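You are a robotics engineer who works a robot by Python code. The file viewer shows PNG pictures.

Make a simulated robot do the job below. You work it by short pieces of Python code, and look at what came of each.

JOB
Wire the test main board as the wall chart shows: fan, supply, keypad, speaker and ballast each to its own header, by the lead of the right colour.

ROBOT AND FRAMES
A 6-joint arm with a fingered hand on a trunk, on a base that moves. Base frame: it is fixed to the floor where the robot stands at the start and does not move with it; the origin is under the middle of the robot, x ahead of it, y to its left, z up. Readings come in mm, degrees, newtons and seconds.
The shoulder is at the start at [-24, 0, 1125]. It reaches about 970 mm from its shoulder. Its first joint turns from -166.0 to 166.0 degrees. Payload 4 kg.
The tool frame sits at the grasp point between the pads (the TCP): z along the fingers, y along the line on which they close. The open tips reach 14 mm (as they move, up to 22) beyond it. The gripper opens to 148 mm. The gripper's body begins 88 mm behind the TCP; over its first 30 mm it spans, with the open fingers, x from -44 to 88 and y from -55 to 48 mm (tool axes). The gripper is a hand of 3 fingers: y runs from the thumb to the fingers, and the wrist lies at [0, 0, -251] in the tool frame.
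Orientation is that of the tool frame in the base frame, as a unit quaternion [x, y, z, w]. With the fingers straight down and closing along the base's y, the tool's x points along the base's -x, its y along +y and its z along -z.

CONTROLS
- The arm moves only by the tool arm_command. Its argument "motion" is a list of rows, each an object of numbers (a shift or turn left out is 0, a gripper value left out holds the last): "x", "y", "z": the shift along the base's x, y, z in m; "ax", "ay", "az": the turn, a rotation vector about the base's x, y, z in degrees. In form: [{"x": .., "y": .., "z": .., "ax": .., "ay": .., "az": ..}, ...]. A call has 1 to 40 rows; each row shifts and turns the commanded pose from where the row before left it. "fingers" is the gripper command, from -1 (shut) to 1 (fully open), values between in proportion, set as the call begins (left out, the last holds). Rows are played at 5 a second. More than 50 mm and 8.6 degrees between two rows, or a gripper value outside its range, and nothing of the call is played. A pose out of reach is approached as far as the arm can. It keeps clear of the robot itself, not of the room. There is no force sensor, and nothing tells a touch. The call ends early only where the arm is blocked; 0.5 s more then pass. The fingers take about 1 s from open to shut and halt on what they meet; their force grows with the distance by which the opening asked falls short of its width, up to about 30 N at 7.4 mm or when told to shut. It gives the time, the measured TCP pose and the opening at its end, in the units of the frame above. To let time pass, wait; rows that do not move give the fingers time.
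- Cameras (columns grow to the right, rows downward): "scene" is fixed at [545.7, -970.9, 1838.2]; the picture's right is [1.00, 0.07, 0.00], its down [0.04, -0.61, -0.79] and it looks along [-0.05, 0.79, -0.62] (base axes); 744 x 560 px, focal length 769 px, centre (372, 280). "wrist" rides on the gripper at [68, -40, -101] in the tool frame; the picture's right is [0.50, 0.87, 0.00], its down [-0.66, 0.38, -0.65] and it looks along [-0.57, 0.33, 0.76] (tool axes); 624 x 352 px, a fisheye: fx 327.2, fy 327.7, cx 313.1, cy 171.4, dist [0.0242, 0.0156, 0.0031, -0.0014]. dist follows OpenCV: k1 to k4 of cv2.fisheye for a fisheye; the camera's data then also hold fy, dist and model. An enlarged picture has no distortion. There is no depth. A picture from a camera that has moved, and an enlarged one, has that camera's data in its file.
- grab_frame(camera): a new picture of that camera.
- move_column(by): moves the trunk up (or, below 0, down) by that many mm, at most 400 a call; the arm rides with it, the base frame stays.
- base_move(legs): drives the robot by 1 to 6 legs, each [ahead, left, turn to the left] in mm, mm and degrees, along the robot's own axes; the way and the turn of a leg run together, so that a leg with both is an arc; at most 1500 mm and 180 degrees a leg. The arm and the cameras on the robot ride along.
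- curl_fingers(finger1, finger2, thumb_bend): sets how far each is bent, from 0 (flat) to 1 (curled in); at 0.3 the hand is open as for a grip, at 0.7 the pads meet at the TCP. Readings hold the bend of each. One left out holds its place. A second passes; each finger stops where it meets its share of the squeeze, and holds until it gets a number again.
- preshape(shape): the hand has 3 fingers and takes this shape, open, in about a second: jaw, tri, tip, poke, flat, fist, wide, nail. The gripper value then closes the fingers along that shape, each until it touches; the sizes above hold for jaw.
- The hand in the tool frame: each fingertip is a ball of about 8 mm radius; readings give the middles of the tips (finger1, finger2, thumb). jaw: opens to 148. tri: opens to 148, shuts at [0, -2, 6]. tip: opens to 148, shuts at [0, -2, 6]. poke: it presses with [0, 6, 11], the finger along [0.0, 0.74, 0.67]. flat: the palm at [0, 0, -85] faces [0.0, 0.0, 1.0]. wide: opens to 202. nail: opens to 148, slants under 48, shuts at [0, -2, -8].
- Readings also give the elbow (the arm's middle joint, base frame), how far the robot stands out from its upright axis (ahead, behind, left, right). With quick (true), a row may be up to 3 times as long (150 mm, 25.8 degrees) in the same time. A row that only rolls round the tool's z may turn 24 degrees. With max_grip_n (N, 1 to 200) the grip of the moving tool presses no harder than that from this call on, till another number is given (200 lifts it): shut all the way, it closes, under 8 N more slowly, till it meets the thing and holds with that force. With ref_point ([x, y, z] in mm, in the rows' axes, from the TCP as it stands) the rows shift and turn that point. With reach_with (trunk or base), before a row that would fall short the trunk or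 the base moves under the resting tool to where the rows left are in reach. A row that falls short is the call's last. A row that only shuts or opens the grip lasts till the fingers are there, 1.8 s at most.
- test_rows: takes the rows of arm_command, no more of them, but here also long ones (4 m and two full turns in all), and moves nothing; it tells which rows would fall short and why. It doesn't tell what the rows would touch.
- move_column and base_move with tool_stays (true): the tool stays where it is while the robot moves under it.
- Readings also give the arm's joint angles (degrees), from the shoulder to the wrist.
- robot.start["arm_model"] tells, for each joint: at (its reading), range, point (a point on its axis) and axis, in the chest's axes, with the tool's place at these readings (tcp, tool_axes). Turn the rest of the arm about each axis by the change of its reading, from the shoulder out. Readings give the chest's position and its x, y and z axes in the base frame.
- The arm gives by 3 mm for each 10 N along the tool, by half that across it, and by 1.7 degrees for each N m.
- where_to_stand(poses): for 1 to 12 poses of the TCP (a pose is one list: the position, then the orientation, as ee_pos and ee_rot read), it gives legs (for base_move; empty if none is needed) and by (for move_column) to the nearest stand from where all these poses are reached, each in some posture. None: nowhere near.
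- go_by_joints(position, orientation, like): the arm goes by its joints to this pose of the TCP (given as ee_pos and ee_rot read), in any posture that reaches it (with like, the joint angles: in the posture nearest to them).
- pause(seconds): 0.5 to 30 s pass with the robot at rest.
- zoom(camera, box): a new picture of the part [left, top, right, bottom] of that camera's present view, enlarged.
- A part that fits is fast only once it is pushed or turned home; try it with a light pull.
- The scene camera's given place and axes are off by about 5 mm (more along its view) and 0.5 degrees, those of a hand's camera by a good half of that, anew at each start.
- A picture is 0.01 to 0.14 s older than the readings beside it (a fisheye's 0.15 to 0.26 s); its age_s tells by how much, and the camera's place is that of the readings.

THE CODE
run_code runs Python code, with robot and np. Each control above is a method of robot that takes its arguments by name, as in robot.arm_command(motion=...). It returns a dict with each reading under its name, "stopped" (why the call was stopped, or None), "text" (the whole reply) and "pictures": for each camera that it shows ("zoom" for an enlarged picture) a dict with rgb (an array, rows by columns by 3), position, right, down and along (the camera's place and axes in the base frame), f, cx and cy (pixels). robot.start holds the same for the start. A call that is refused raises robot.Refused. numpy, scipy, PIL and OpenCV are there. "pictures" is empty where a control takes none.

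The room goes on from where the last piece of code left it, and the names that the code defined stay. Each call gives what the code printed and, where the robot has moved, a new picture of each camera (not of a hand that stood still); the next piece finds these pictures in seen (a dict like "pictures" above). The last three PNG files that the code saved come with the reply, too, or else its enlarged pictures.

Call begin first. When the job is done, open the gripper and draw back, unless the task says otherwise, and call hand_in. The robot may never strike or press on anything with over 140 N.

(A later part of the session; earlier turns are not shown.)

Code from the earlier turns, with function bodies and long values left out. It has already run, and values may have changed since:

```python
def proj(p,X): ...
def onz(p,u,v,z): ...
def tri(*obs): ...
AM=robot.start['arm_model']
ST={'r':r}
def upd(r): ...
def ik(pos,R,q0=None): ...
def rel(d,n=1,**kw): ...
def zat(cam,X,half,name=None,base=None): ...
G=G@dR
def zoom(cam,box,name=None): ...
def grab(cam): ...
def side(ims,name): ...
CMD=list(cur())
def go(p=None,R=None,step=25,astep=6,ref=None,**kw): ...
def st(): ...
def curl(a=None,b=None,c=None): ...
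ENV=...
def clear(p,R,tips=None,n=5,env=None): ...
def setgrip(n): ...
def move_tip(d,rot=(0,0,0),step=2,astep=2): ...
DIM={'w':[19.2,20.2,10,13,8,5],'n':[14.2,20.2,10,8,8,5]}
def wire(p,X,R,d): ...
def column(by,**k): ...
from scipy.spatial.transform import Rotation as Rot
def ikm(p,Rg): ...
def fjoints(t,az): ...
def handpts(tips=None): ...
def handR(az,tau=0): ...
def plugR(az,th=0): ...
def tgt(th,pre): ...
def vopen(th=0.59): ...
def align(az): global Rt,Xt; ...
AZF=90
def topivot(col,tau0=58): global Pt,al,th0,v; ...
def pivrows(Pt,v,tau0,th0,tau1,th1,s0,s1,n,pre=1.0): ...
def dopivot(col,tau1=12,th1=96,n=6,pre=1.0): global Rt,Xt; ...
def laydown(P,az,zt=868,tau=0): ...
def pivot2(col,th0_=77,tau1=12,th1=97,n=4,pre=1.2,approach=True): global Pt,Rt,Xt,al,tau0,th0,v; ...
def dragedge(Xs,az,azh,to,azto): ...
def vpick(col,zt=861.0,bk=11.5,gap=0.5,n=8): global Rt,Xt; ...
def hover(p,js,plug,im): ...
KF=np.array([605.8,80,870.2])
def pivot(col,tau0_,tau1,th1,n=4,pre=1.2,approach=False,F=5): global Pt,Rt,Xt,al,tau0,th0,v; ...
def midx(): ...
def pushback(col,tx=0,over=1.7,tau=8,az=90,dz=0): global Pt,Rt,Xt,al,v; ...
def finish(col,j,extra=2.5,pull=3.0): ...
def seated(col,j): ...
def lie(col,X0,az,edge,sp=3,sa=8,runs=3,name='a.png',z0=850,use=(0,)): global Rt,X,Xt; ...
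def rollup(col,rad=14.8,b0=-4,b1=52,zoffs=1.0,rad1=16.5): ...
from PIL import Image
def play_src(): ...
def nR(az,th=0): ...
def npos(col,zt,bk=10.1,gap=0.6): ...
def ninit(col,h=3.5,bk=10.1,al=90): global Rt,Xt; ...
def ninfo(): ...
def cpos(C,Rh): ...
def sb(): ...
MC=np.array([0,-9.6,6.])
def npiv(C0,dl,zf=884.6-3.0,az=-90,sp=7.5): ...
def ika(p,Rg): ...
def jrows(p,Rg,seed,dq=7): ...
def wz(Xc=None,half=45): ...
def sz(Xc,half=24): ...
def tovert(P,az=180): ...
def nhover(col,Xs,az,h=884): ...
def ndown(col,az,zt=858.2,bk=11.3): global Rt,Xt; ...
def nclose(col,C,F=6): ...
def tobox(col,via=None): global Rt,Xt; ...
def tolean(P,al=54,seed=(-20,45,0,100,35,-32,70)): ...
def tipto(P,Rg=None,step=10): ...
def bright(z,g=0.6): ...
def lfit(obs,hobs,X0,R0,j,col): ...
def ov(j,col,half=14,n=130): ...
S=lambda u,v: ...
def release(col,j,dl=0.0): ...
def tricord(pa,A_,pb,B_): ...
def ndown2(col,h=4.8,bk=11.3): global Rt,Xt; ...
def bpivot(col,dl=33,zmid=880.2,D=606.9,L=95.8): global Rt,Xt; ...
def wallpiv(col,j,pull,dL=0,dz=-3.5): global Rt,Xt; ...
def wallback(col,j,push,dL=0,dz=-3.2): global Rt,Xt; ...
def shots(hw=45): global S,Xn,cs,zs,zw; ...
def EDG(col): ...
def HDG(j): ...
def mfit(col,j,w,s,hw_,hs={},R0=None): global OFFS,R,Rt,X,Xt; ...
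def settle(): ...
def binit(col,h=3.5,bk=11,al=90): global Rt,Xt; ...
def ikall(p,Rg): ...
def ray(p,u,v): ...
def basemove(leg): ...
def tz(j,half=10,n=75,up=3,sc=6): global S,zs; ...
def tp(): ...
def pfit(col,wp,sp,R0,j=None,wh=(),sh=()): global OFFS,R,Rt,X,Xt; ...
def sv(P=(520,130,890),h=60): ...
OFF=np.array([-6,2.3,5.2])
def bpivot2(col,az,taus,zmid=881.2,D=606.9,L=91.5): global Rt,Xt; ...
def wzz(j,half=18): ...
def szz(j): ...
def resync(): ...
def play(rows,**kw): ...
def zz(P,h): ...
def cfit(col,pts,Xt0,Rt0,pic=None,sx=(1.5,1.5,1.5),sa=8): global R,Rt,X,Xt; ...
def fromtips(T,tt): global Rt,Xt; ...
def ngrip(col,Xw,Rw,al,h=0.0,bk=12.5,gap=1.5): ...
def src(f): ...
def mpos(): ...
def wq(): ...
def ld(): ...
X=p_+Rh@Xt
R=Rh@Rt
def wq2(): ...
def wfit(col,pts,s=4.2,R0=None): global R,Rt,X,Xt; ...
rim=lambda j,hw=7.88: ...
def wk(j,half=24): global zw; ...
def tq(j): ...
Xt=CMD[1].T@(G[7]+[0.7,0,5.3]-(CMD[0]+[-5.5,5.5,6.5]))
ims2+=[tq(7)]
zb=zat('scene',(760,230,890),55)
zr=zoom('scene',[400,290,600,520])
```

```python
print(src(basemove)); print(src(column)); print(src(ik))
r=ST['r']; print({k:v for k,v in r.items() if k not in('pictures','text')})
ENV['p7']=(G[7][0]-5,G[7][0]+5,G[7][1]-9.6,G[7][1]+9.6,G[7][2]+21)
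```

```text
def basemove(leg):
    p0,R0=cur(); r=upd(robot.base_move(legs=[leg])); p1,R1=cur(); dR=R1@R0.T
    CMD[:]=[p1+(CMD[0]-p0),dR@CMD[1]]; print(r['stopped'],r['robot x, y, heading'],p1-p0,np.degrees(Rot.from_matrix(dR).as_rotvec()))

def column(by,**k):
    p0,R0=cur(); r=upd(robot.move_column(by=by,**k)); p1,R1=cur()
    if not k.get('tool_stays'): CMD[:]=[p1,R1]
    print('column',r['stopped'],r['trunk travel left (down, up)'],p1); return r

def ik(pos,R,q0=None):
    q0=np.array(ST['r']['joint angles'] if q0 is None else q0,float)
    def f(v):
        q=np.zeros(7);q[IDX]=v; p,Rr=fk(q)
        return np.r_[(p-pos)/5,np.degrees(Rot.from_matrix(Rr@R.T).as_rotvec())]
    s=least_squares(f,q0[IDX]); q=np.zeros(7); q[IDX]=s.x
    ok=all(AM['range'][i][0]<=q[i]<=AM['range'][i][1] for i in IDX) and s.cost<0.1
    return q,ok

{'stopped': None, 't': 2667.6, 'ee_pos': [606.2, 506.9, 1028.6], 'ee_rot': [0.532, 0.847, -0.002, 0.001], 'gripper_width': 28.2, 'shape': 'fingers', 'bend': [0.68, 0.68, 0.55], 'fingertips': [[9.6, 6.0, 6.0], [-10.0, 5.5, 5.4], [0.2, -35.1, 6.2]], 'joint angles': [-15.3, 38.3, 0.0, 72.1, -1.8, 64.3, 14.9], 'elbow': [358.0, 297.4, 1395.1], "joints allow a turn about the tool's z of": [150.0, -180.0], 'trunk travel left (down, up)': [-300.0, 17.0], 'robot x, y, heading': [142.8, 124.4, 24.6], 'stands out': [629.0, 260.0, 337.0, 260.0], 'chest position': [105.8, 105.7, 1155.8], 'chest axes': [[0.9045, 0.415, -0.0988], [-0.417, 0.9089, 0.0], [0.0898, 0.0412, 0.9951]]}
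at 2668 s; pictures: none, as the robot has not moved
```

```python
go([600,50,1040],handR(-90,0),ref=MC,step=30)
basemove([0,-150,0]); st(); print(AM['range'])
for P_ in ([612,-530,860],[612,-400,1100],[612,-200,1240],[612,-190,1300],[540,100,1300],[500,250,1250]):
    Rg=handR(-90,0); print(P_,ikm(np.array(P_,float)-Rg@MC,Rg))
```

```text
None [208.2, -10.5, 24.4] [  -0.7 -149.6    0.1] [-0.2  0.  -0.2]
t 2671.7 p [ 603.4  -95.6 1050.6] -cmd [-5.5  4.   4.5] [-0.5  0.1  0.7] q [-1.2, 11.9, 0.0, 113.4, -0.9, 49.3, 0.7] tips [[9.6, 6.0, 6.0], [-10.0, 5.5, 5.4], [0.2, -35.1, 6.2]] [0.68, 0.68, 0.55]
[[-164.0, 164.0], [-84.0, 118.0], [0.0, 0.0], [2.0, 147.0], [-164.0, 164.0], [-115.0, 115.0], [-172.0, 172.0]]
[612, -530, 860] [[43.0, 55.0, 0.0, 72.0, 5.0, 49.0, -47.0]]
[612, -400, 1100] [[35.0, 24.0, 0.0, 86.0, 4.0, 66.0, -36.0]]
[612, -200, 1240] [[13.0, 7.0, 0.0, 86.0, 1.0, 81.0, -14.0]]
[612, -190, 1300] [[12.0, 7.0, 0.0, 76.0, 1.0, 91.0, -12.0]]
[540, 100, 1300] [[-31.0, 2.0, 0.0, 83.0, -3.0, 90.0, 30.0]]
[500, 250, 1250] [[-49.0, 12.0, 0.0, 80.0, -4.0, 85.0, 49.0]]
at 2672 s; pictures: scene, wrist
```

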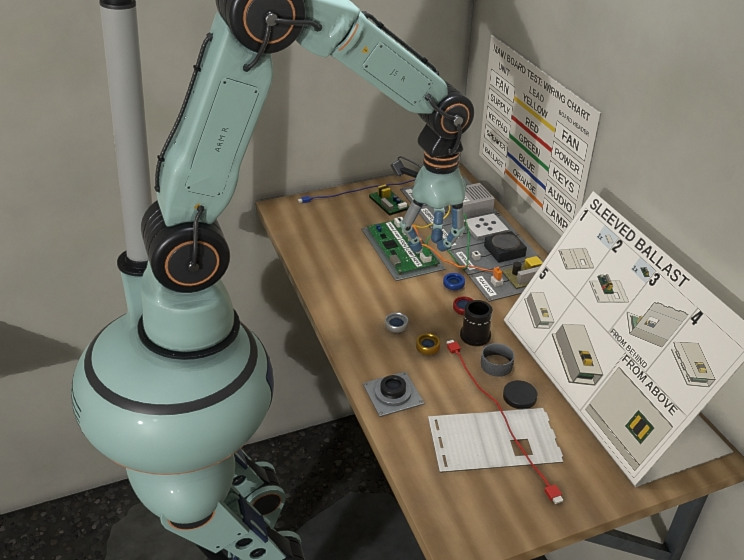

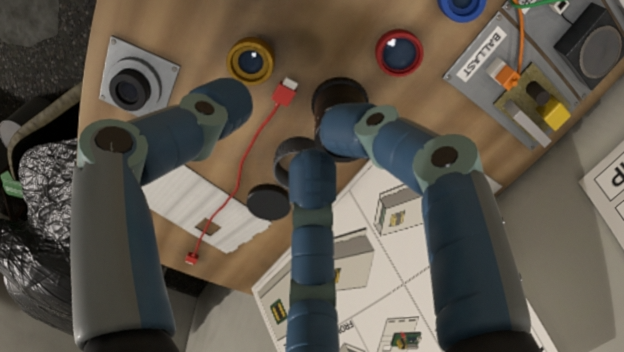

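```python
curl(0.66,0.66,0.55); curl(0.70,0.70,0.55)
go([610,-520,1000],handR(-90,0),ref=MC,step=35); go([610,-525,940],handR(-90,0),ref=MC,step=20)
nhover('red',np.array([613,-540,855.]),-90,h=888); settle()
X0,az=lie('red',[613,-540],-90,False,sp=5,sa=10); st()
```

```text
gfit [(268.5, 0.0, 0.0), (268.2, 0.1, 0.2), (267.9, 0.1, 0.2)] (517.6, 517.0, array([114.2]))
plug [ 612.2 -540.1  854. ] nose [-0.004, -1.0, -0.031] wid [-1.0, 0.004, 0.004] offs [0. 0. 0.]
alpha 18.9 nx -87.5 tips in plug [[-21.0, -31.6, -19.1], [-21.6, -30.9, -4.9], [18.5, -32.1, -10.6]]
az -90.3 X [ 612.1 -539.7  854.7] in tool [ -9.  -16.9  38. ] tool-cmd [-6.   2.1  3.7]
t 2680.5 p [ 629.2 -530.5  891.8] -cmd [-5.8  1.8  3. ] [-0.6  0.1  0.6] q [42.4, 52.4, 0.0, 71.7, 4.1, 51.6, -45.9] tips [[8.1, 4.5, 6.3], [-6.0, 4.9, 7.6], [0.2, -35.1, 6.2]] [0.69, 0.69, 0.55]
at 2681 s; pictures: scene, wrist, a.png
```

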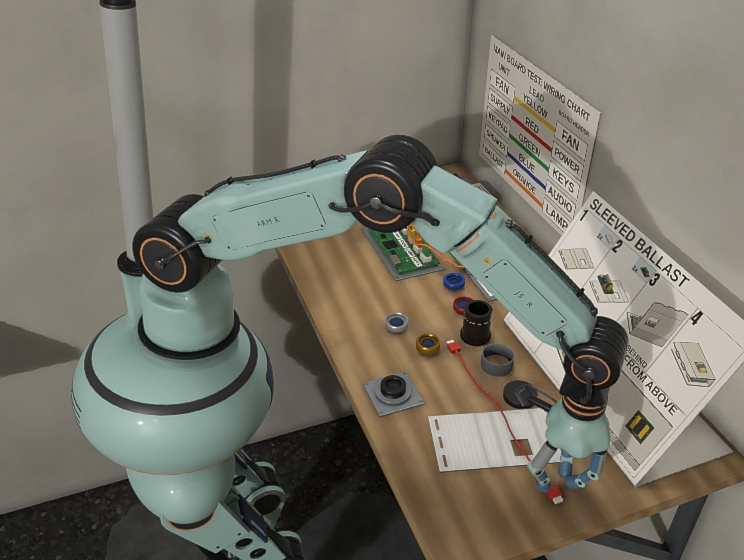

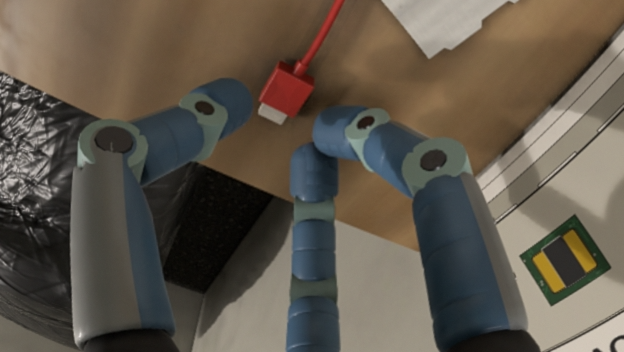

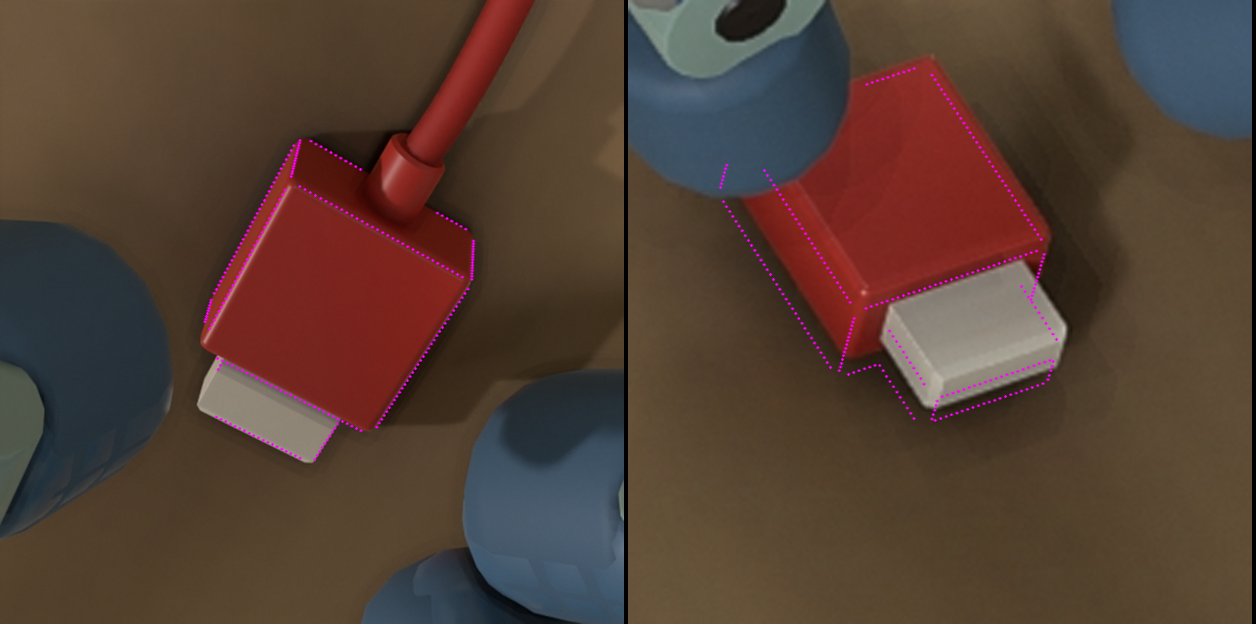

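```python
C=ndown2('red',h=4.6,bk=11.8); settle(); ld(); ims=[wq()]
rel(-CMD[1][:,1]*1.2); setgrip(6); curl(0.70,0.70,0.75); settle(); ld(); ims+=[wq()]
side(ims+[sv(C+OFF,20)],'a.png'); print(ST['r']['bend'])
```

```text
C [ 618.3 -529.7  855.9] -90.82356899526437 2.405086293762473 [('f2.0', 'table', 0.8), ('f3.0', 'table', 2.4), ('f1.0', 'table', 2.7)]
[[8.1, 4.5, 6.3], [-6.0, 4.9, 7.6], [-0.6, -33.4, 5.7]] [859.4 857.6 859.7]
[-6.7  2.9  3.7] [[631.4, -519.0, 859.6], [631.8, -533.0, 857.8], [593.5, -527.6, 859.9]] [[8.1, 4.5, 6.3], [-6.0, 4.9, 7.6], [-0.6, -33.4, 5.7]]
[-6.2  1.9  4.4] [[629.8, -520.7, 860.5], [630.0, -535.3, 860.1], [597.0, -527.5, 858.3]] [[7.3, 3.7, 6.0], [-7.3, 3.9, 5.9], [0.4, -29.1, 8.1]]
[0.7, 0.7, 0.6]
at 2686 s; pictures: scene, wrist, a.png
```

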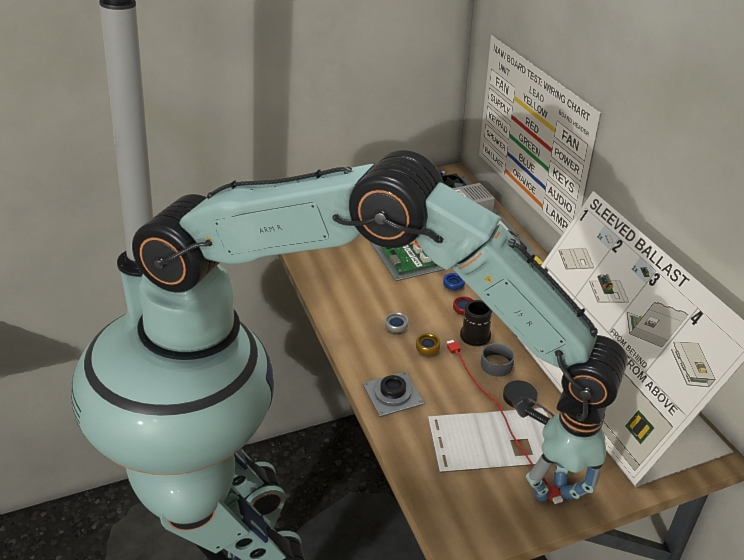

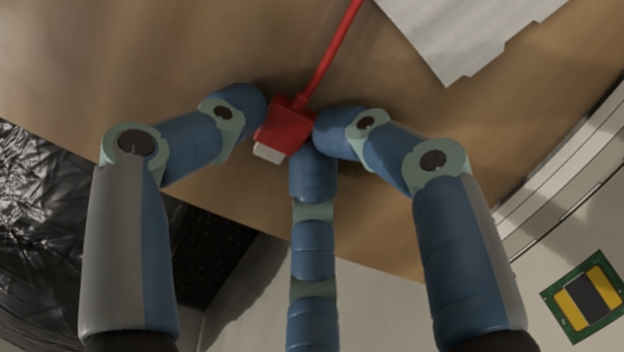

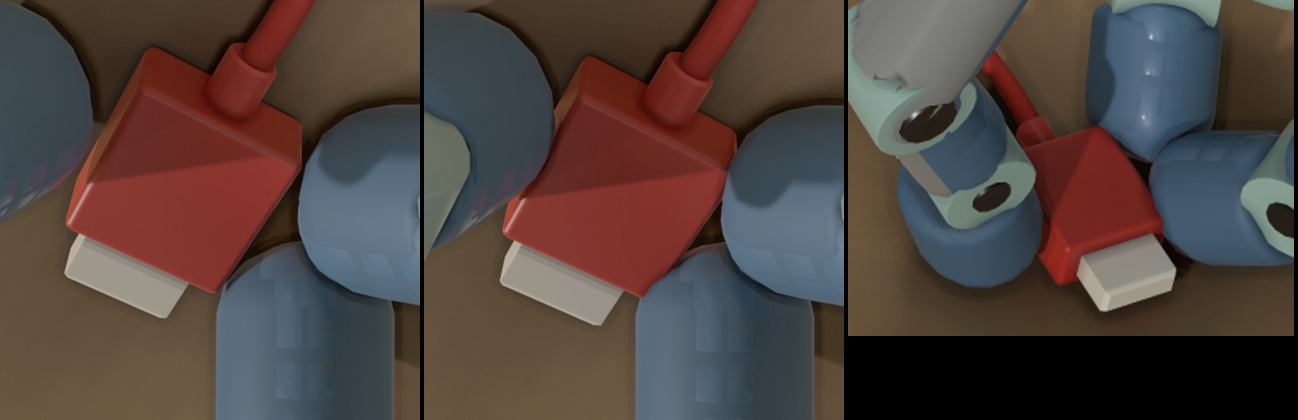

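```python
rel([0,0,8],3); settle(); ld(); ims=[wq()]
Rv=handR(-90,0)
go([612,-515,900],Rv,ref=MC,step=10); go([612,-400,1070],Rv,ref=MC,step=22); go([614,-270,1160],Rv,ref=MC,step=22); settle(); ims+=[wq()]; ims2=[sv((612,-200,900),60)]
go([616,-215,1195],Rv,ref=MC,step=12); settle(); ims2+=[sv((612,-200,900),60)]
side(ims+ims2,'a.png')
```

```text
[-6.6  2.1  5.2] [[629.2, -520.7, 871.5], [629.9, -535.1, 869.7], [598.5, -527.5, 866.4]] [[7.2, 3.4, 3.8], [-7.2, 4.2, 5.1], [0.1, -27.3, 8.8]]
at 2697 s; pictures: scene, wrist, a.png
```

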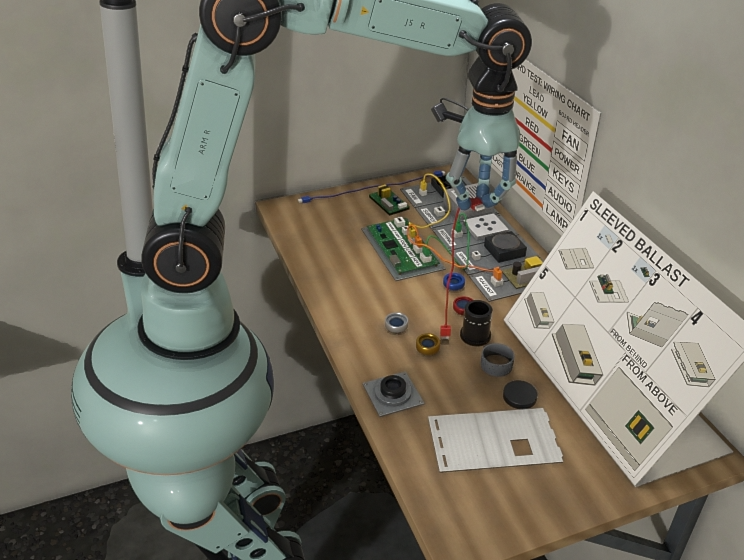

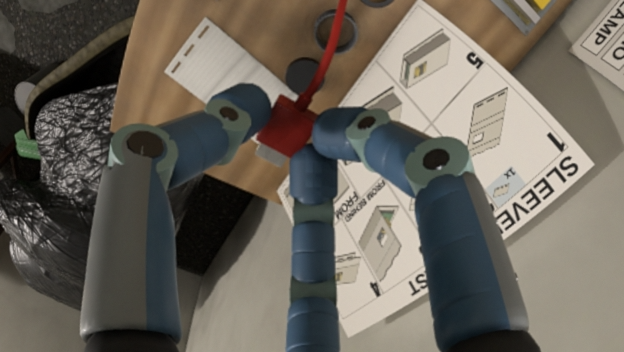

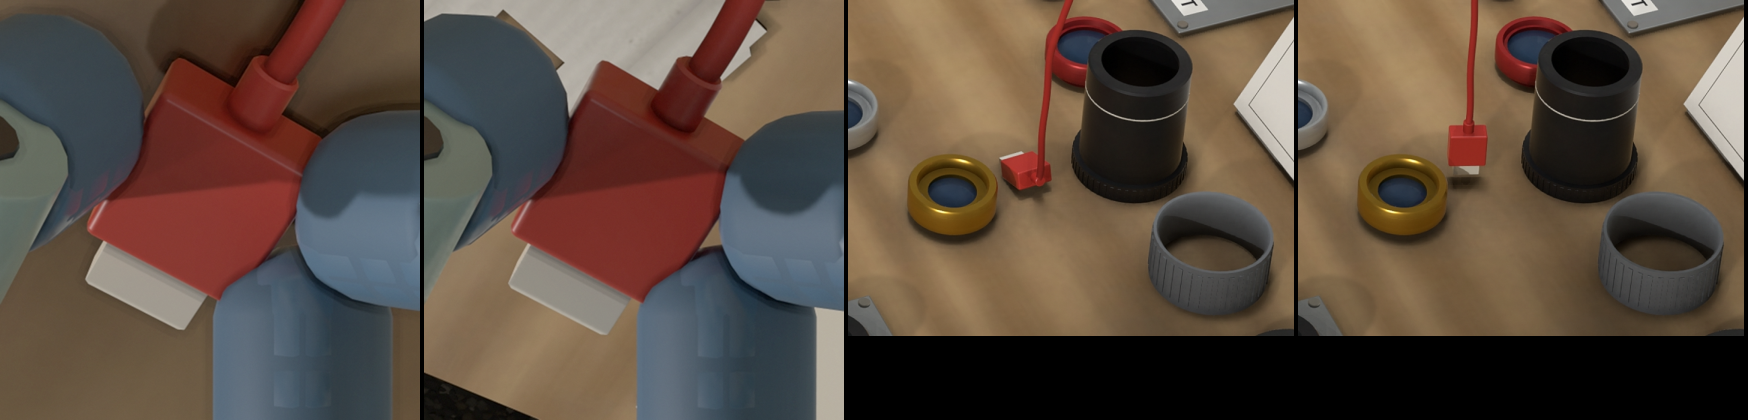

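```python
go([612,-215,1255],Rv,ref=MC,step=12); go([560,-120,1260],Rv,ref=MC,step=14); go([540,0,1260],Rv,ref=MC,step=14)
basemove([0,150,0])
go([532,290,1250],Rv,ref=MC,step=12); upd(robot.pause(seconds=3)); st()
side([wq(),sv((520,330,900),60)],'a.png')
```

```text
None [146.1, 121.7, 24.5] [  0.8 146.9  -0.3] [ 0.2 -0.1  0.1]
t 2712.8 p [ 535.3  293.1 1259.2] -cmd [-6.3  3.1  3.2] [-0.3  0.1  0.7] q [-37.2, 3.9, 0.0, 89.0, -3.5, 82.9, 36.4] tips [[8.1, 3.3, 5.7], [-6.8, 4.4, 5.8], [0.4, -25.9, 6.9]] [0.7, 0.7, 0.63]
at 2713 s; pictures: scene, wrist, a.png
```

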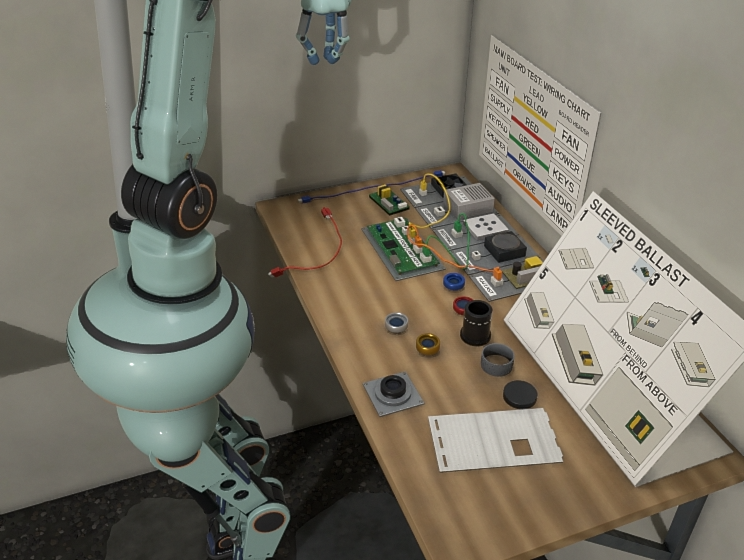

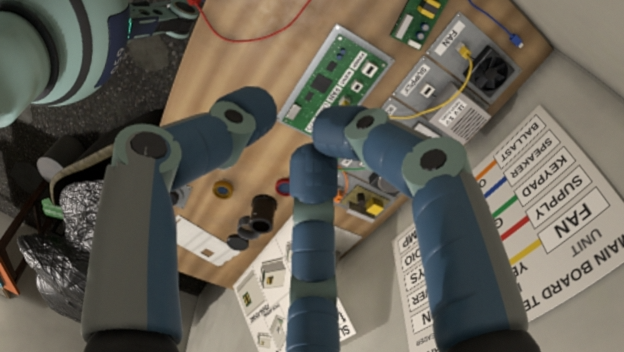

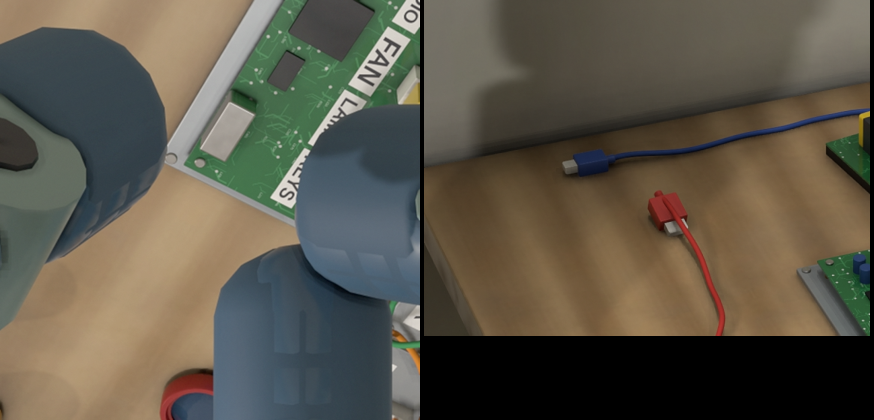

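```python
s=grab('scene'); z1=zoom('scene',[230,180,390,320]); Image.fromarray(z1['rgb']).save('a.png'); Image.fromarray(s['rgb']).save('b.png'); print(s.get('age_s'))
```

```text
0.039
at 2713 s; pictures: a.png, b.png
```

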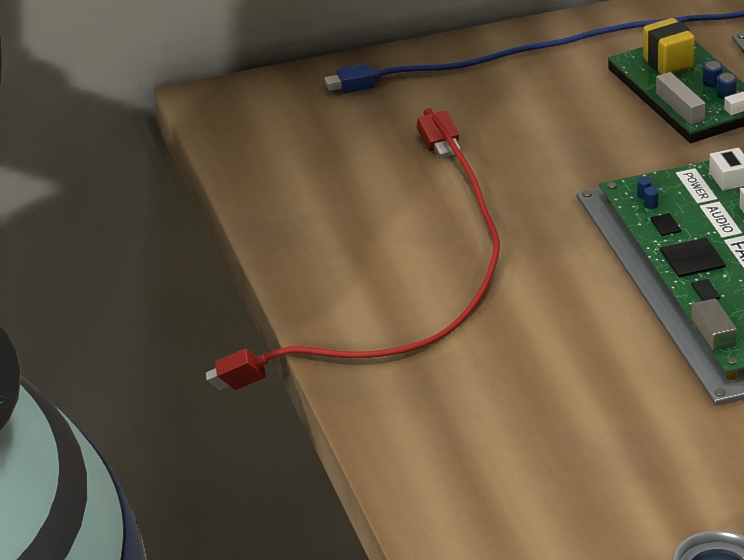

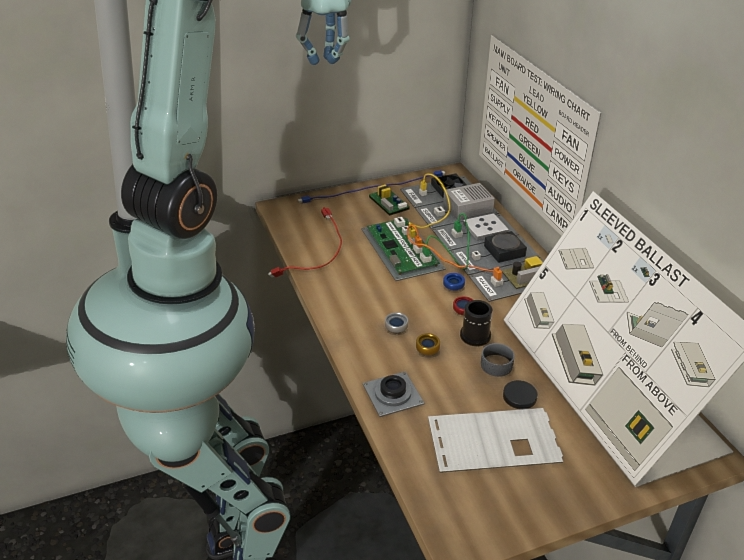

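```python
for nm,(u,v,z) in dict(Btip=(210,380,850),Bsh=(219,376,852),Btail=(255,362,854),boot=(266,358,854),c1=(290,350,855),c2=(400,350,852),c3=(495,250,852),Atail=(430,115,860),Atip=(446,152,857),e1=(158,92,850),e2=(380,545,850)).items(): print(nm,onz(z1,u,v,z))
curl(0.66,0.66,0.55); curl(0.70,0.70,0.55)
for az_,tau in ((190,0),(190,-35),(190,-20)):
    Rg=handR(az_,tau); print(ikm(np.array([365,165,855.])-Rg@MC,Rg),ikm(np.array([365,165,900.])-Rg@MC,Rg))
```

```text
Btip [350.2 166.  850. ]
Bsh [355.  165.1 852. ]
Btail [375.5 167.7 854. ]
boot [381.9 169.  854. ]
c1 [395.5 170.1 855. ]
c2 [451.3 153.3 852. ]
c3 [529.3 223.4 852. ]
Atail [535.4 356.8 860. ]
Atip [533.  320.2 857. ]
e1 [395.1 453.6 850. ]
e2 [393.8   6.4 850. ]
[] []
[[-21.0, 37.0, 0.0, 130.0, 7.0, 42.0, 95.0]] [[-22.0, 30.0, 0.0, 131.0, 6.0, 48.0, 96.0]]
[[-24.0, 30.0, 0.0, 141.0, 6.0, 24.0, 98.0]] [[-24.0, 21.0, 0.0, 142.0, 5.0, 31.0, 100.0]]
at 2715 s; pictures: scene, wrist
```

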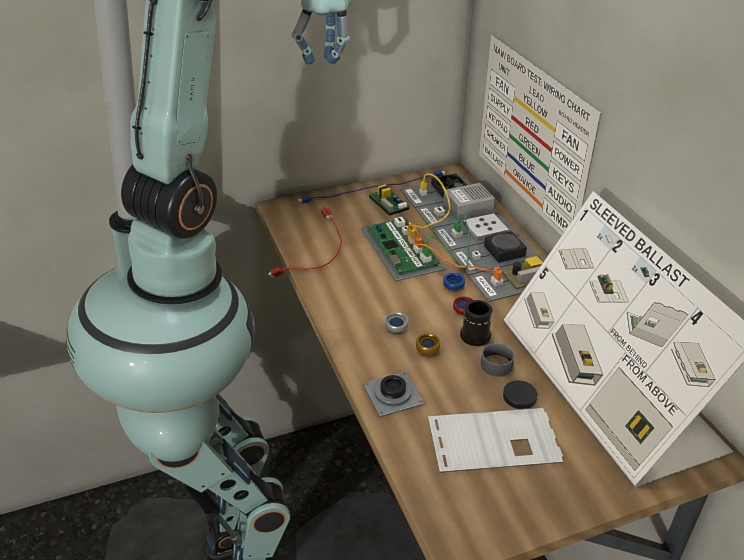

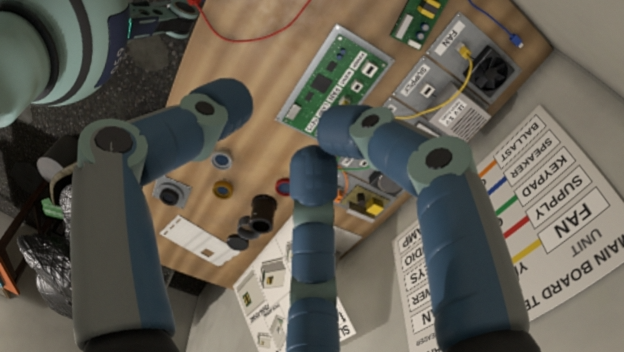

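```python
go([480,200,1050],handR(230,-10),ref=MC,step=35,astep=7)
Rh=handR(187,-22); go(np.array([375,167,930.])-OFF,Rh,ref=[0,-15,6],step=25,astep=7); go(np.array([372,167,885.])-OFF,Rh,ref=[0,-15,6],step=12); settle(); st()
Xn=np.array([355,165,852.]); zw=zat('wrist',Xn+[8,0,0],42); Image.fromarray(bright(zw,0.75)).save('a.png')
im,P=None,None
zs=zat('scene',Xn+[8,0,0],14); u,v=proj(zs,Xn+[8,0,0])[0].astype(int); c0=(u-170,v-130); S=lambda a_,b_:(c0[0]+a_/2.5,c0[1]+b_/2.5)
Image.fromarray(bright(zs,0.8)[c0[1]:c0[1]+260,c0[0]:c0[0]+340]).resize((850,650),Image.BICUBIC).save('b.png')
```

```text
t 2720.6 p [376.5 152.5 889.7] -cmd [-5.5  2.4  4.3] [0.6 0.6 0.6] q [-21.0, 25.7, 0.0, 139.0, 6.9, 32.2, 96.7] tips [[8.5, 3.8, 6.0], [-6.9, 3.9, 6.8], [0.3, -34.6, 5.1]] [0.69, 0.7, 0.55]
at 2721 s; pictures: scene, wrist, a.png, b.png
```

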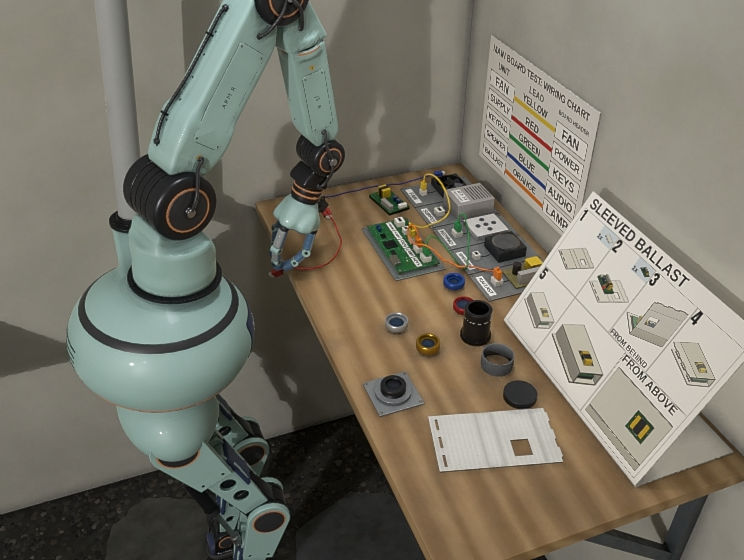

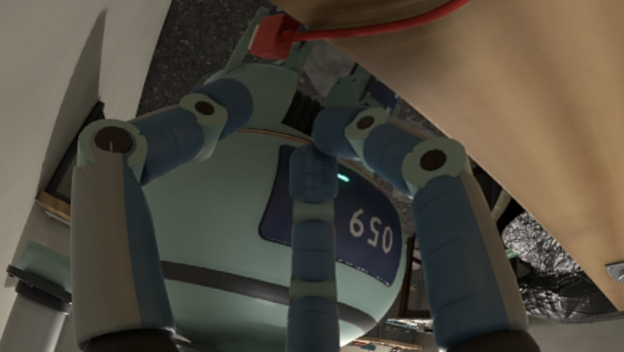

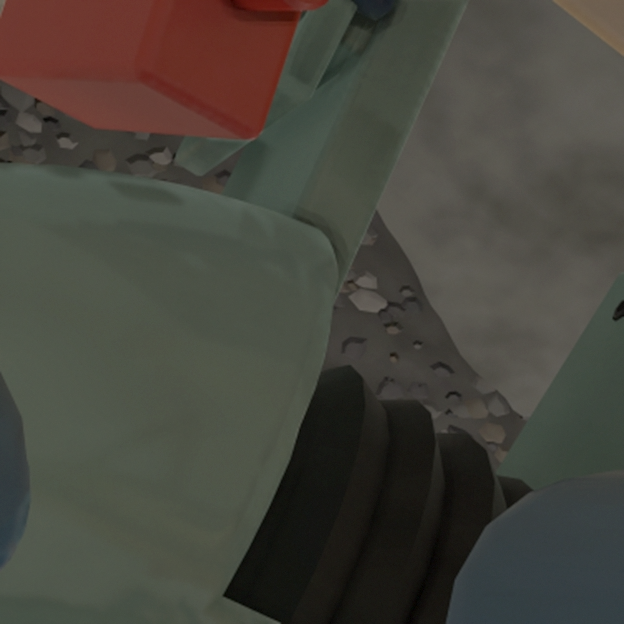

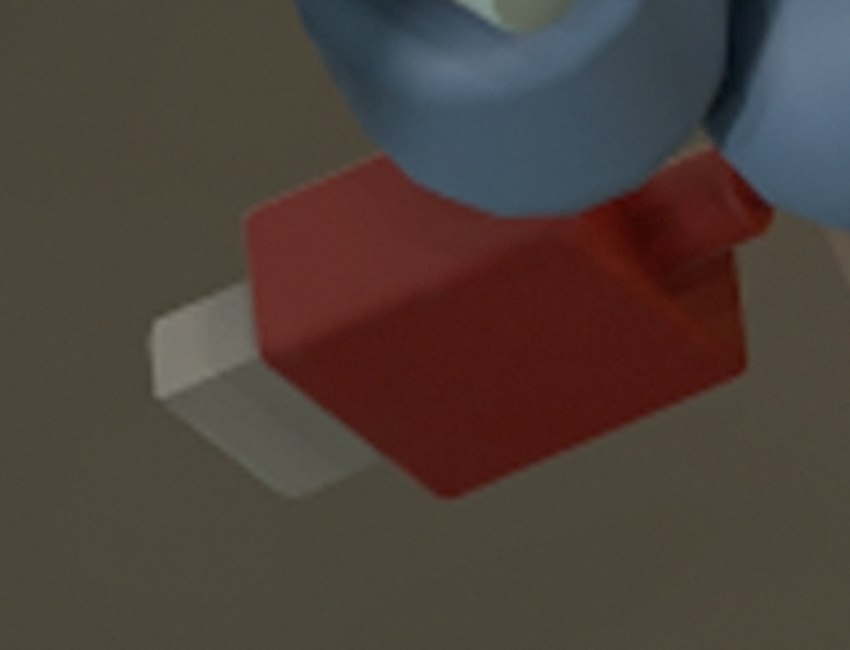

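```python
zw=zoom('wrist',[232,0,312,80]); Image.fromarray(bright(zw,0.65)).save('a.png')
```

```text
at 2721 s; pictures: a.png
```

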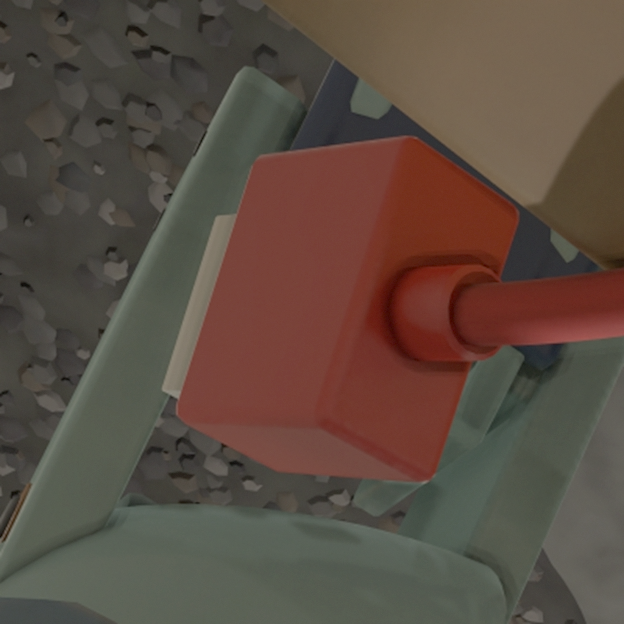

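```python
wp=[((9.6,-5,-20.2),(410,131)),((9.6,5,-20.2),(523,206)),((-9.6,5,-20.2),(435,485)),((-9.6,-5,-20.2),(319,424)),((9.6,-5,0),(253,154)),((-9.6,-5,0),(173,414)),((6.5,-2.5,8),(216,216)),((-6.5,-2.5,8),(162,390))]
sp=[((-9.6,-5,0),(242,213)),((-9.6,5,0),(261,358)),((9.6,5,0),(445,504)),((9.6,5,-20.2),(752,373)),((-9.6,5,-20.2),(565,228)),((-6.5,2.5,8),(153,398)),((6.5,2.5,8),(292,501))]
Xn=tri((zw,173,414),(zs,*S(242,213)))[0]-[0,0,8]; print(Xn)
pfit('red',wp,sp,plugR(190,35)); Xn=X.copy(); pfit('red',wp,sp,R.copy())
print(R.round(3).tolist(),'az',np.degrees(np.arctan2(R[1,2],R[0,2])),'dip',np.degrees(np.arcsin(-R[2,2])))
side([wire(zw,zw['tool'][0]+zw['tool'][1]@Xt,R,DIM['w']),wire(zs,X,R,DIM['w'])],'a.png')
```

```text
[358.4 190.5 835.5]
res [ 0.3 -0.5  1.   0.2  0.5  0.4 -0.1  0.1 -0.1 -0.9 -0.5  0.9 -0.7  0.2 -0.2 -0.5 -1.7 -1.  -1.5  0.8  0.4  1.   2.1 -0.5  1.2 -1.1  0.1  0.9 -1.1  0.2] cam [ 2.9  0.3  0.6 -0.3 -0.  -0. ]
X [362.9 188.3 833.2] tips [[-34.8, 15.9, -53.8], [-47.3, 18.4, -45.2], [-37.8, -17.9, -33.9]] alpha 35.2
res [ 0.3 -0.4  1.   0.2  0.5  0.4 -0.1  0.1 -0.2 -0.9 -0.5  0.9 -0.7  0.2 -0.2 -0.5 -1.6 -1.  -1.5  0.8  0.4  1.   2.1 -0.5  1.2 -1.1  0.1  0.9 -1.1  0.2] cam [ 2.9  0.3  0.6 -0.3 -0.  -0.1]
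X [362.9 188.3 833.2] tips [[-34.8, 15.8, -53.8], [-47.3, 18.4, -45.2], [-37.8, -17.9, -33.9]] alpha 35.2
[[0.554, -0.168, -0.816], [0.199, -0.925, 0.325], [-0.809, -0.342, -0.479]] az 158.29413226962924 dip 28.594790402028213
at 2721 s; pictures: a.png
```

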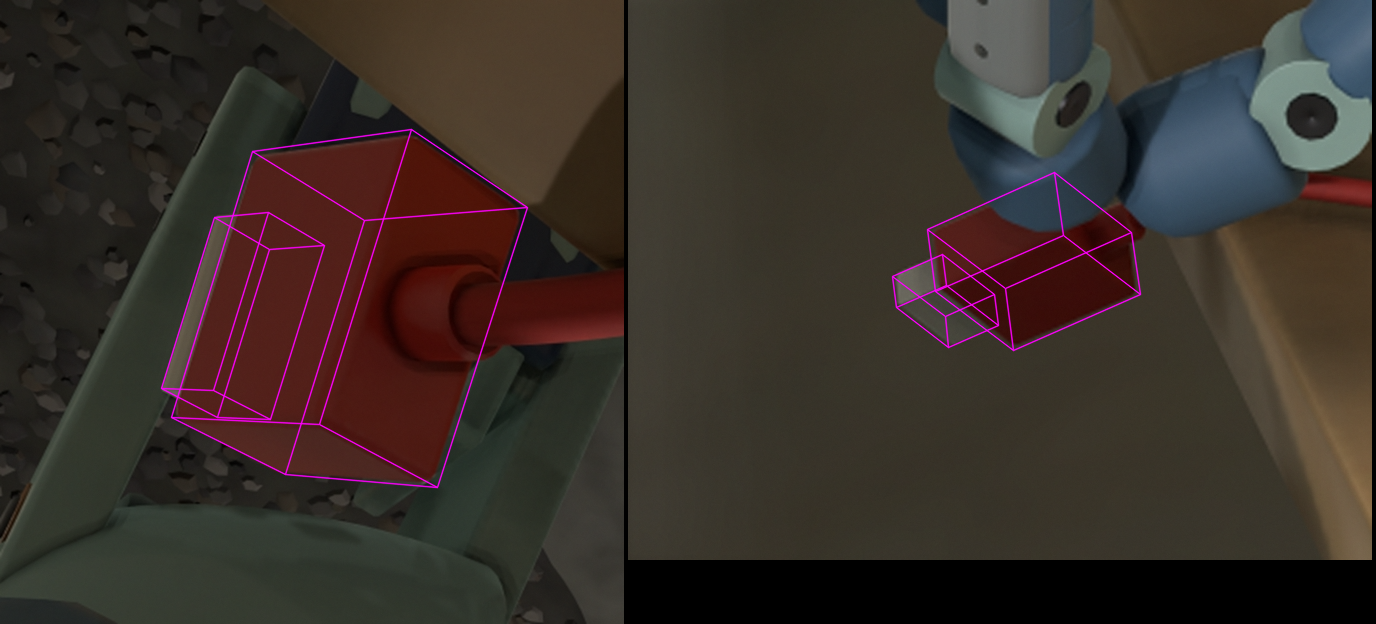

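```python
Xw=X.copy(); Rw=R.copy(); print(ENV['table']); ENV['table']=(394,)+tuple(ENV['table'][1:])
print([j.round() for j in fjoints([7.6,4.4,6],30)])
Cb=Xw-11*Rw[:,2]
for az_ in (160,170):
  for tau in (-10,0,10):
    for rl in (0,10,20):
        R0_=handR(az_,tau); Rg=R0_@Rot.from_rotvec([np.radians(rl),0,0]).as_matrix()
        mis=np.degrees(np.arccos(Rg[:,1]@Rw[:,1])); n=Rg.T@Rw[:,2]
        p=Cb+[0,0,1]-Rg@[0,-10.5,6]
        print(az_,tau,rl,'mis',round(mis),'alpha',round(np.degrees(np.arctan2(-n[0],n[2]))),clear(p,Rg,n=2),ikm(p,Rg))
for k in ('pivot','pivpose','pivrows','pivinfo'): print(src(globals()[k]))
```

```text
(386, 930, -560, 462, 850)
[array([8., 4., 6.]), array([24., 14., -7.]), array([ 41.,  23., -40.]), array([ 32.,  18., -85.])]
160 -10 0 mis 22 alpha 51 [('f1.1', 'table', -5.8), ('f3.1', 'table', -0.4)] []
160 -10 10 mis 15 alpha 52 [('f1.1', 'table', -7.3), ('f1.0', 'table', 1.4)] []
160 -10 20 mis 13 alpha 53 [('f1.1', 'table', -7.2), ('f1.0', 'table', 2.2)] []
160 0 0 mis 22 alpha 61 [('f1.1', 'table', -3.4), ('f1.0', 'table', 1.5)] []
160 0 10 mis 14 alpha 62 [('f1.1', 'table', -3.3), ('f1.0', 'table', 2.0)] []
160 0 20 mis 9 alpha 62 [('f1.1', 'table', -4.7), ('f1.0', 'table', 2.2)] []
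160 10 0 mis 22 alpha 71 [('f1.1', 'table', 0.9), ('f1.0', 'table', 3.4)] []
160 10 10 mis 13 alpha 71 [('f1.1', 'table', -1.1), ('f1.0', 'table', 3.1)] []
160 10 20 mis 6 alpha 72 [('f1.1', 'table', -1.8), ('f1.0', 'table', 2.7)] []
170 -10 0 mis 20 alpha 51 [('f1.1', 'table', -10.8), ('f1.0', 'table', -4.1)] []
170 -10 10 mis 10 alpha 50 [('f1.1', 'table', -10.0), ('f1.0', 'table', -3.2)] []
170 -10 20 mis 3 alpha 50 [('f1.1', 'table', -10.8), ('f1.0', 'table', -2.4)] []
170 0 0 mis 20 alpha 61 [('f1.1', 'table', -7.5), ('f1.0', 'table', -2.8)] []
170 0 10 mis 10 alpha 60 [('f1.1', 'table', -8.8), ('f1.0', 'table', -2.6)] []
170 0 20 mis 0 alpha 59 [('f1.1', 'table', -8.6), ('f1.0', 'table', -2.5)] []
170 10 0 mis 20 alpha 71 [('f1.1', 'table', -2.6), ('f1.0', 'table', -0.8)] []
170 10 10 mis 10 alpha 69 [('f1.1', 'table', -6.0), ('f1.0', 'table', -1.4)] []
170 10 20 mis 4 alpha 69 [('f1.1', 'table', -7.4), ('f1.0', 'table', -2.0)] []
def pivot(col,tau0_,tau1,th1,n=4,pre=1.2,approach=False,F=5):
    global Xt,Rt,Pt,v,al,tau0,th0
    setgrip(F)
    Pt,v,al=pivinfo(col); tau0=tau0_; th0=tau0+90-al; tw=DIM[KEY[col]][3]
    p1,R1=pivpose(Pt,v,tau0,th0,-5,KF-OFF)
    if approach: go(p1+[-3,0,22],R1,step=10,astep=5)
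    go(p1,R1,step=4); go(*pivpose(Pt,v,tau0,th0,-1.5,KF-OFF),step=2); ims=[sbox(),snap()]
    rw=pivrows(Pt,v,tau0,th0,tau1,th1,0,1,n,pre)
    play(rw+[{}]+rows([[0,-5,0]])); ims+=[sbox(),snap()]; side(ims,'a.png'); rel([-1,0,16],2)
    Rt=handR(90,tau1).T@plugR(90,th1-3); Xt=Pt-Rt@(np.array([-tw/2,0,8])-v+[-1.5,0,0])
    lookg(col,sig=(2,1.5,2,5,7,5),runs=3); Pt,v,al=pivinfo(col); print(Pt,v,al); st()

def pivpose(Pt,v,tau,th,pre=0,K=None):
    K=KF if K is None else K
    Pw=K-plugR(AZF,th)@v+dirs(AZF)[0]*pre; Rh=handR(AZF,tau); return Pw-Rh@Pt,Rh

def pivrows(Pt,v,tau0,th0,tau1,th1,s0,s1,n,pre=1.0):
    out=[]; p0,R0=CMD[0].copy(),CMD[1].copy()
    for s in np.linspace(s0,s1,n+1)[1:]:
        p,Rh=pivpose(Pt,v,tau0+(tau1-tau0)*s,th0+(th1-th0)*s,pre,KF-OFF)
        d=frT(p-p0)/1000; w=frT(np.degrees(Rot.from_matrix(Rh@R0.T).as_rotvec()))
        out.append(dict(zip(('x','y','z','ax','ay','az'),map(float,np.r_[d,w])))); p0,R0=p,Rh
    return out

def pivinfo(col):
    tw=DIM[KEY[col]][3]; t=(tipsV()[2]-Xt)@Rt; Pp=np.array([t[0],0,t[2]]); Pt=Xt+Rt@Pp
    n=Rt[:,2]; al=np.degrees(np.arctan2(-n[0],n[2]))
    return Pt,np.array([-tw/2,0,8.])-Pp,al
at 2721 s; pictures: none, as the robot has not moved
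```

```python
rel([0,0,25],2); p0=CMD[0].copy()
rel([75,0,20],4); basemove([-75,0,0]); 
tps=[[7.6,4.4,6],[-7.6,4.4,6],[0,-28,6]]
res=[]
for az_ in (155,160,165):
  for tau in (8,14,20):
    for rl in (0,8,16):
        Rg=handR(az_,tau)@Rot.from_rotvec([np.radians(rl),0,0]).as_matrix(); mis=np.degrees(np.arccos(Rg[:,1]@Rw[:,1])); n=Rg.T@Rw[:,2]
        p=Xw-10.5*Rw[:,2]-1.0*Rw[:,0]-Rg@[0,-11,6]
        res.append((az_,tau,rl,round(mis),round(np.degrees(np.arctan2(-n[0],n[2]))),clear(p,Rg,tips=tps,n=1)[0],ikm(p,Rg) if rl==8 else None))
for r_ in res: print(r_)
print(KF,AZF)
```

```text
None [78.2, 92.8, 24.6] [-76.6   0.7  -1.4] [-0.3 -0.2 -0.1]
(155, 8, 0, 25, 69, ('f3.1', 'table', 2.8), None)
(155, 8, 8, 18, 70, ('f1.1', 'table', 3.2), [])
(155, 8, 16, 13, 71, ('f1.1', 'table', 3.0), None)
(155, 14, 0, 25, 75, ('f3.1', 'table', 4.2), None)
(155, 14, 8, 17, 76, ('f1.1', 'table', 5.0), [])
(155, 14, 16, 11, 77, ('f1.1', 'table', 4.0), None)
(155, 20, 0, 25, 81, ('f3.1', 'table', 5.4), None)
(155, 20, 8, 17, 82, ('f1.1', 'table', 7.1), [])
(155, 20, 16, 10, 82, ('f1.1', 'table', 5.5), None)
(160, 8, 0, 22, 69, ('f1.1', 'table', 1.4), None)
(160, 8, 8, 15, 69, ('f1.1', 'table', 0.3), [])
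(160, 8, 16, 8, 70, ('f1.1', 'table', 0.0), None)
(160, 14, 0, 22, 75, ('f1.1', 'table', 4.0), None)
(160, 14, 8, 14, 75, ('f1.1', 'table', 2.3), [])
(160, 14, 16, 7, 76, ('f1.1', 'table', 1.1), None)
(160, 20, 0, 22, 81, ('f1.1', 'table', 6.7), None)
(160, 20, 8, 14, 81, ('f1.1', 'table', 4.5), [])
(160, 20, 16, 6, 81, ('f1.1', 'table', 2.6), None)
(165, 8, 0, 21, 69, ('f1.1', 'table', -0.9), None)
(165, 8, 8, 13, 69, ('f1.1', 'table', -2.4), [])
(165, 8, 16, 5, 68, ('f1.1', 'table', -2.9), None)
(165, 14, 0, 21, 75, ('f1.1', 'table', 1.9), None)
(165, 14, 8, 13, 75, ('f1.1', 'table', -0.3), [])
(165, 14, 16, 5, 74, ('f1.1', 'table', -1.8), None)
(165, 20, 0, 21, 81, ('f1.1', 'table', 4.7), None)
(165, 20, 8, 13, 81, ('f1.1', 'table', 2.1), [])
(165, 20, 16, 5, 80, ('f1.1', 'table', -0.2), None)
[605.8  80.  870.2] 90
at 2724 s; pictures: scene, wrist
```

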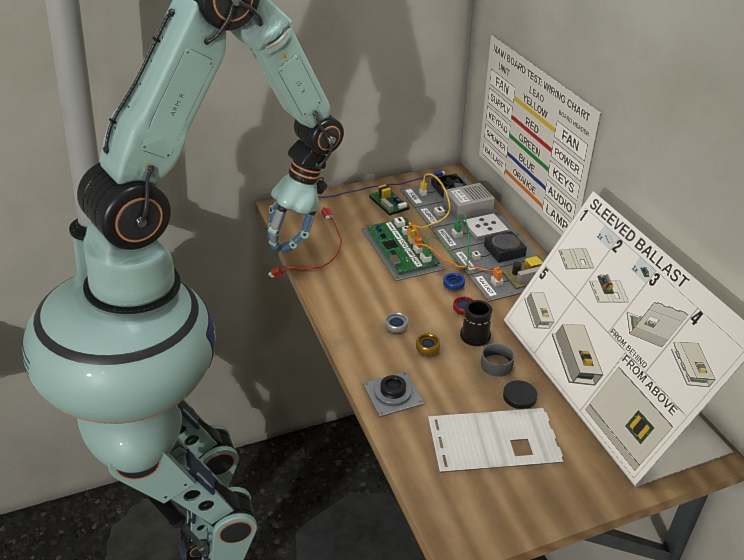

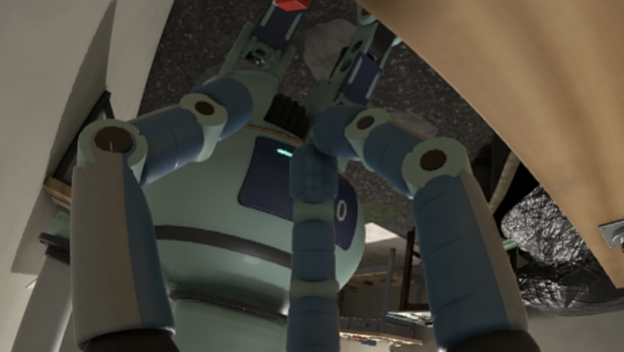

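```python
rel([100,0,0],4); basemove([-100,0,0])
Rg=handR(155,6)@Rot.from_rotvec([np.radians(12),0,0]).as_matrix(); MG=np.array([0,-12,6.])
Cg=Xw-10.5*Rw[:,2]-1.0*Rw[:,0]; p=Cg-Rg@MG
print(clear(p,Rg,tips=tps,n=3),ikm(p,Rg),ikm(p+[0,0,40],Rg),ST['r']['joint angles'])
go(Cg-OFF-Rg[:,2]*32,Rg,ref=MG,step=12,astep=5); curl(None,None,0.57); settle(); st()
Xn=Xw.copy(); zw=zat('wrist',Xn+[8,-3,5],42); zs=zat('scene',Xn+[8,0,0],16)
side([wire(zw,Xw,Rw,DIM['w']),wire(zs,Xw,Rw,DIM['w'])],'a.png')
```

```text
None [-13.1, 48.7, 24.5] [-97.8   0.1   1.3] [ 0.1 -0.2 -0. ]
[('f1.1', 'table', 3.1), ('f3.0', 'table', 6.7), ('f1.0', 'table', 7.5)] [[-15.0, 32.0, 0.0, 136.0, -34.0, -7.0, 163.0], [-15.0, 32.0, 0.0, 136.0, 146.0, 7.0, -17.0]] [[-15.0, 25.0, 0.0, 137.0, -92.0, -4.0, -139.0], [-15.0, 25.0, 0.0, 137.0, 88.0, 4.0, 41.0]] [-14.0, 32.1, 0.0, 106.9, 1.7, 57.8, 94.9]
t 2730.7 p [362.3 165.8 875.2] -cmd [-3.  -0.3  6.9] [0.4 1.6 2.2] q [-13.7, 26.5, 0.0, 136.5, 79.7, 5.7, 46.3] tips [[8.5, 3.8, 6.0], [-6.9, 3.9, 6.8], [0.4, -33.9, 6.1]] [0.69, 0.7, 0.56]
at 2731 s; pictures: scene, wrist, a.png
```

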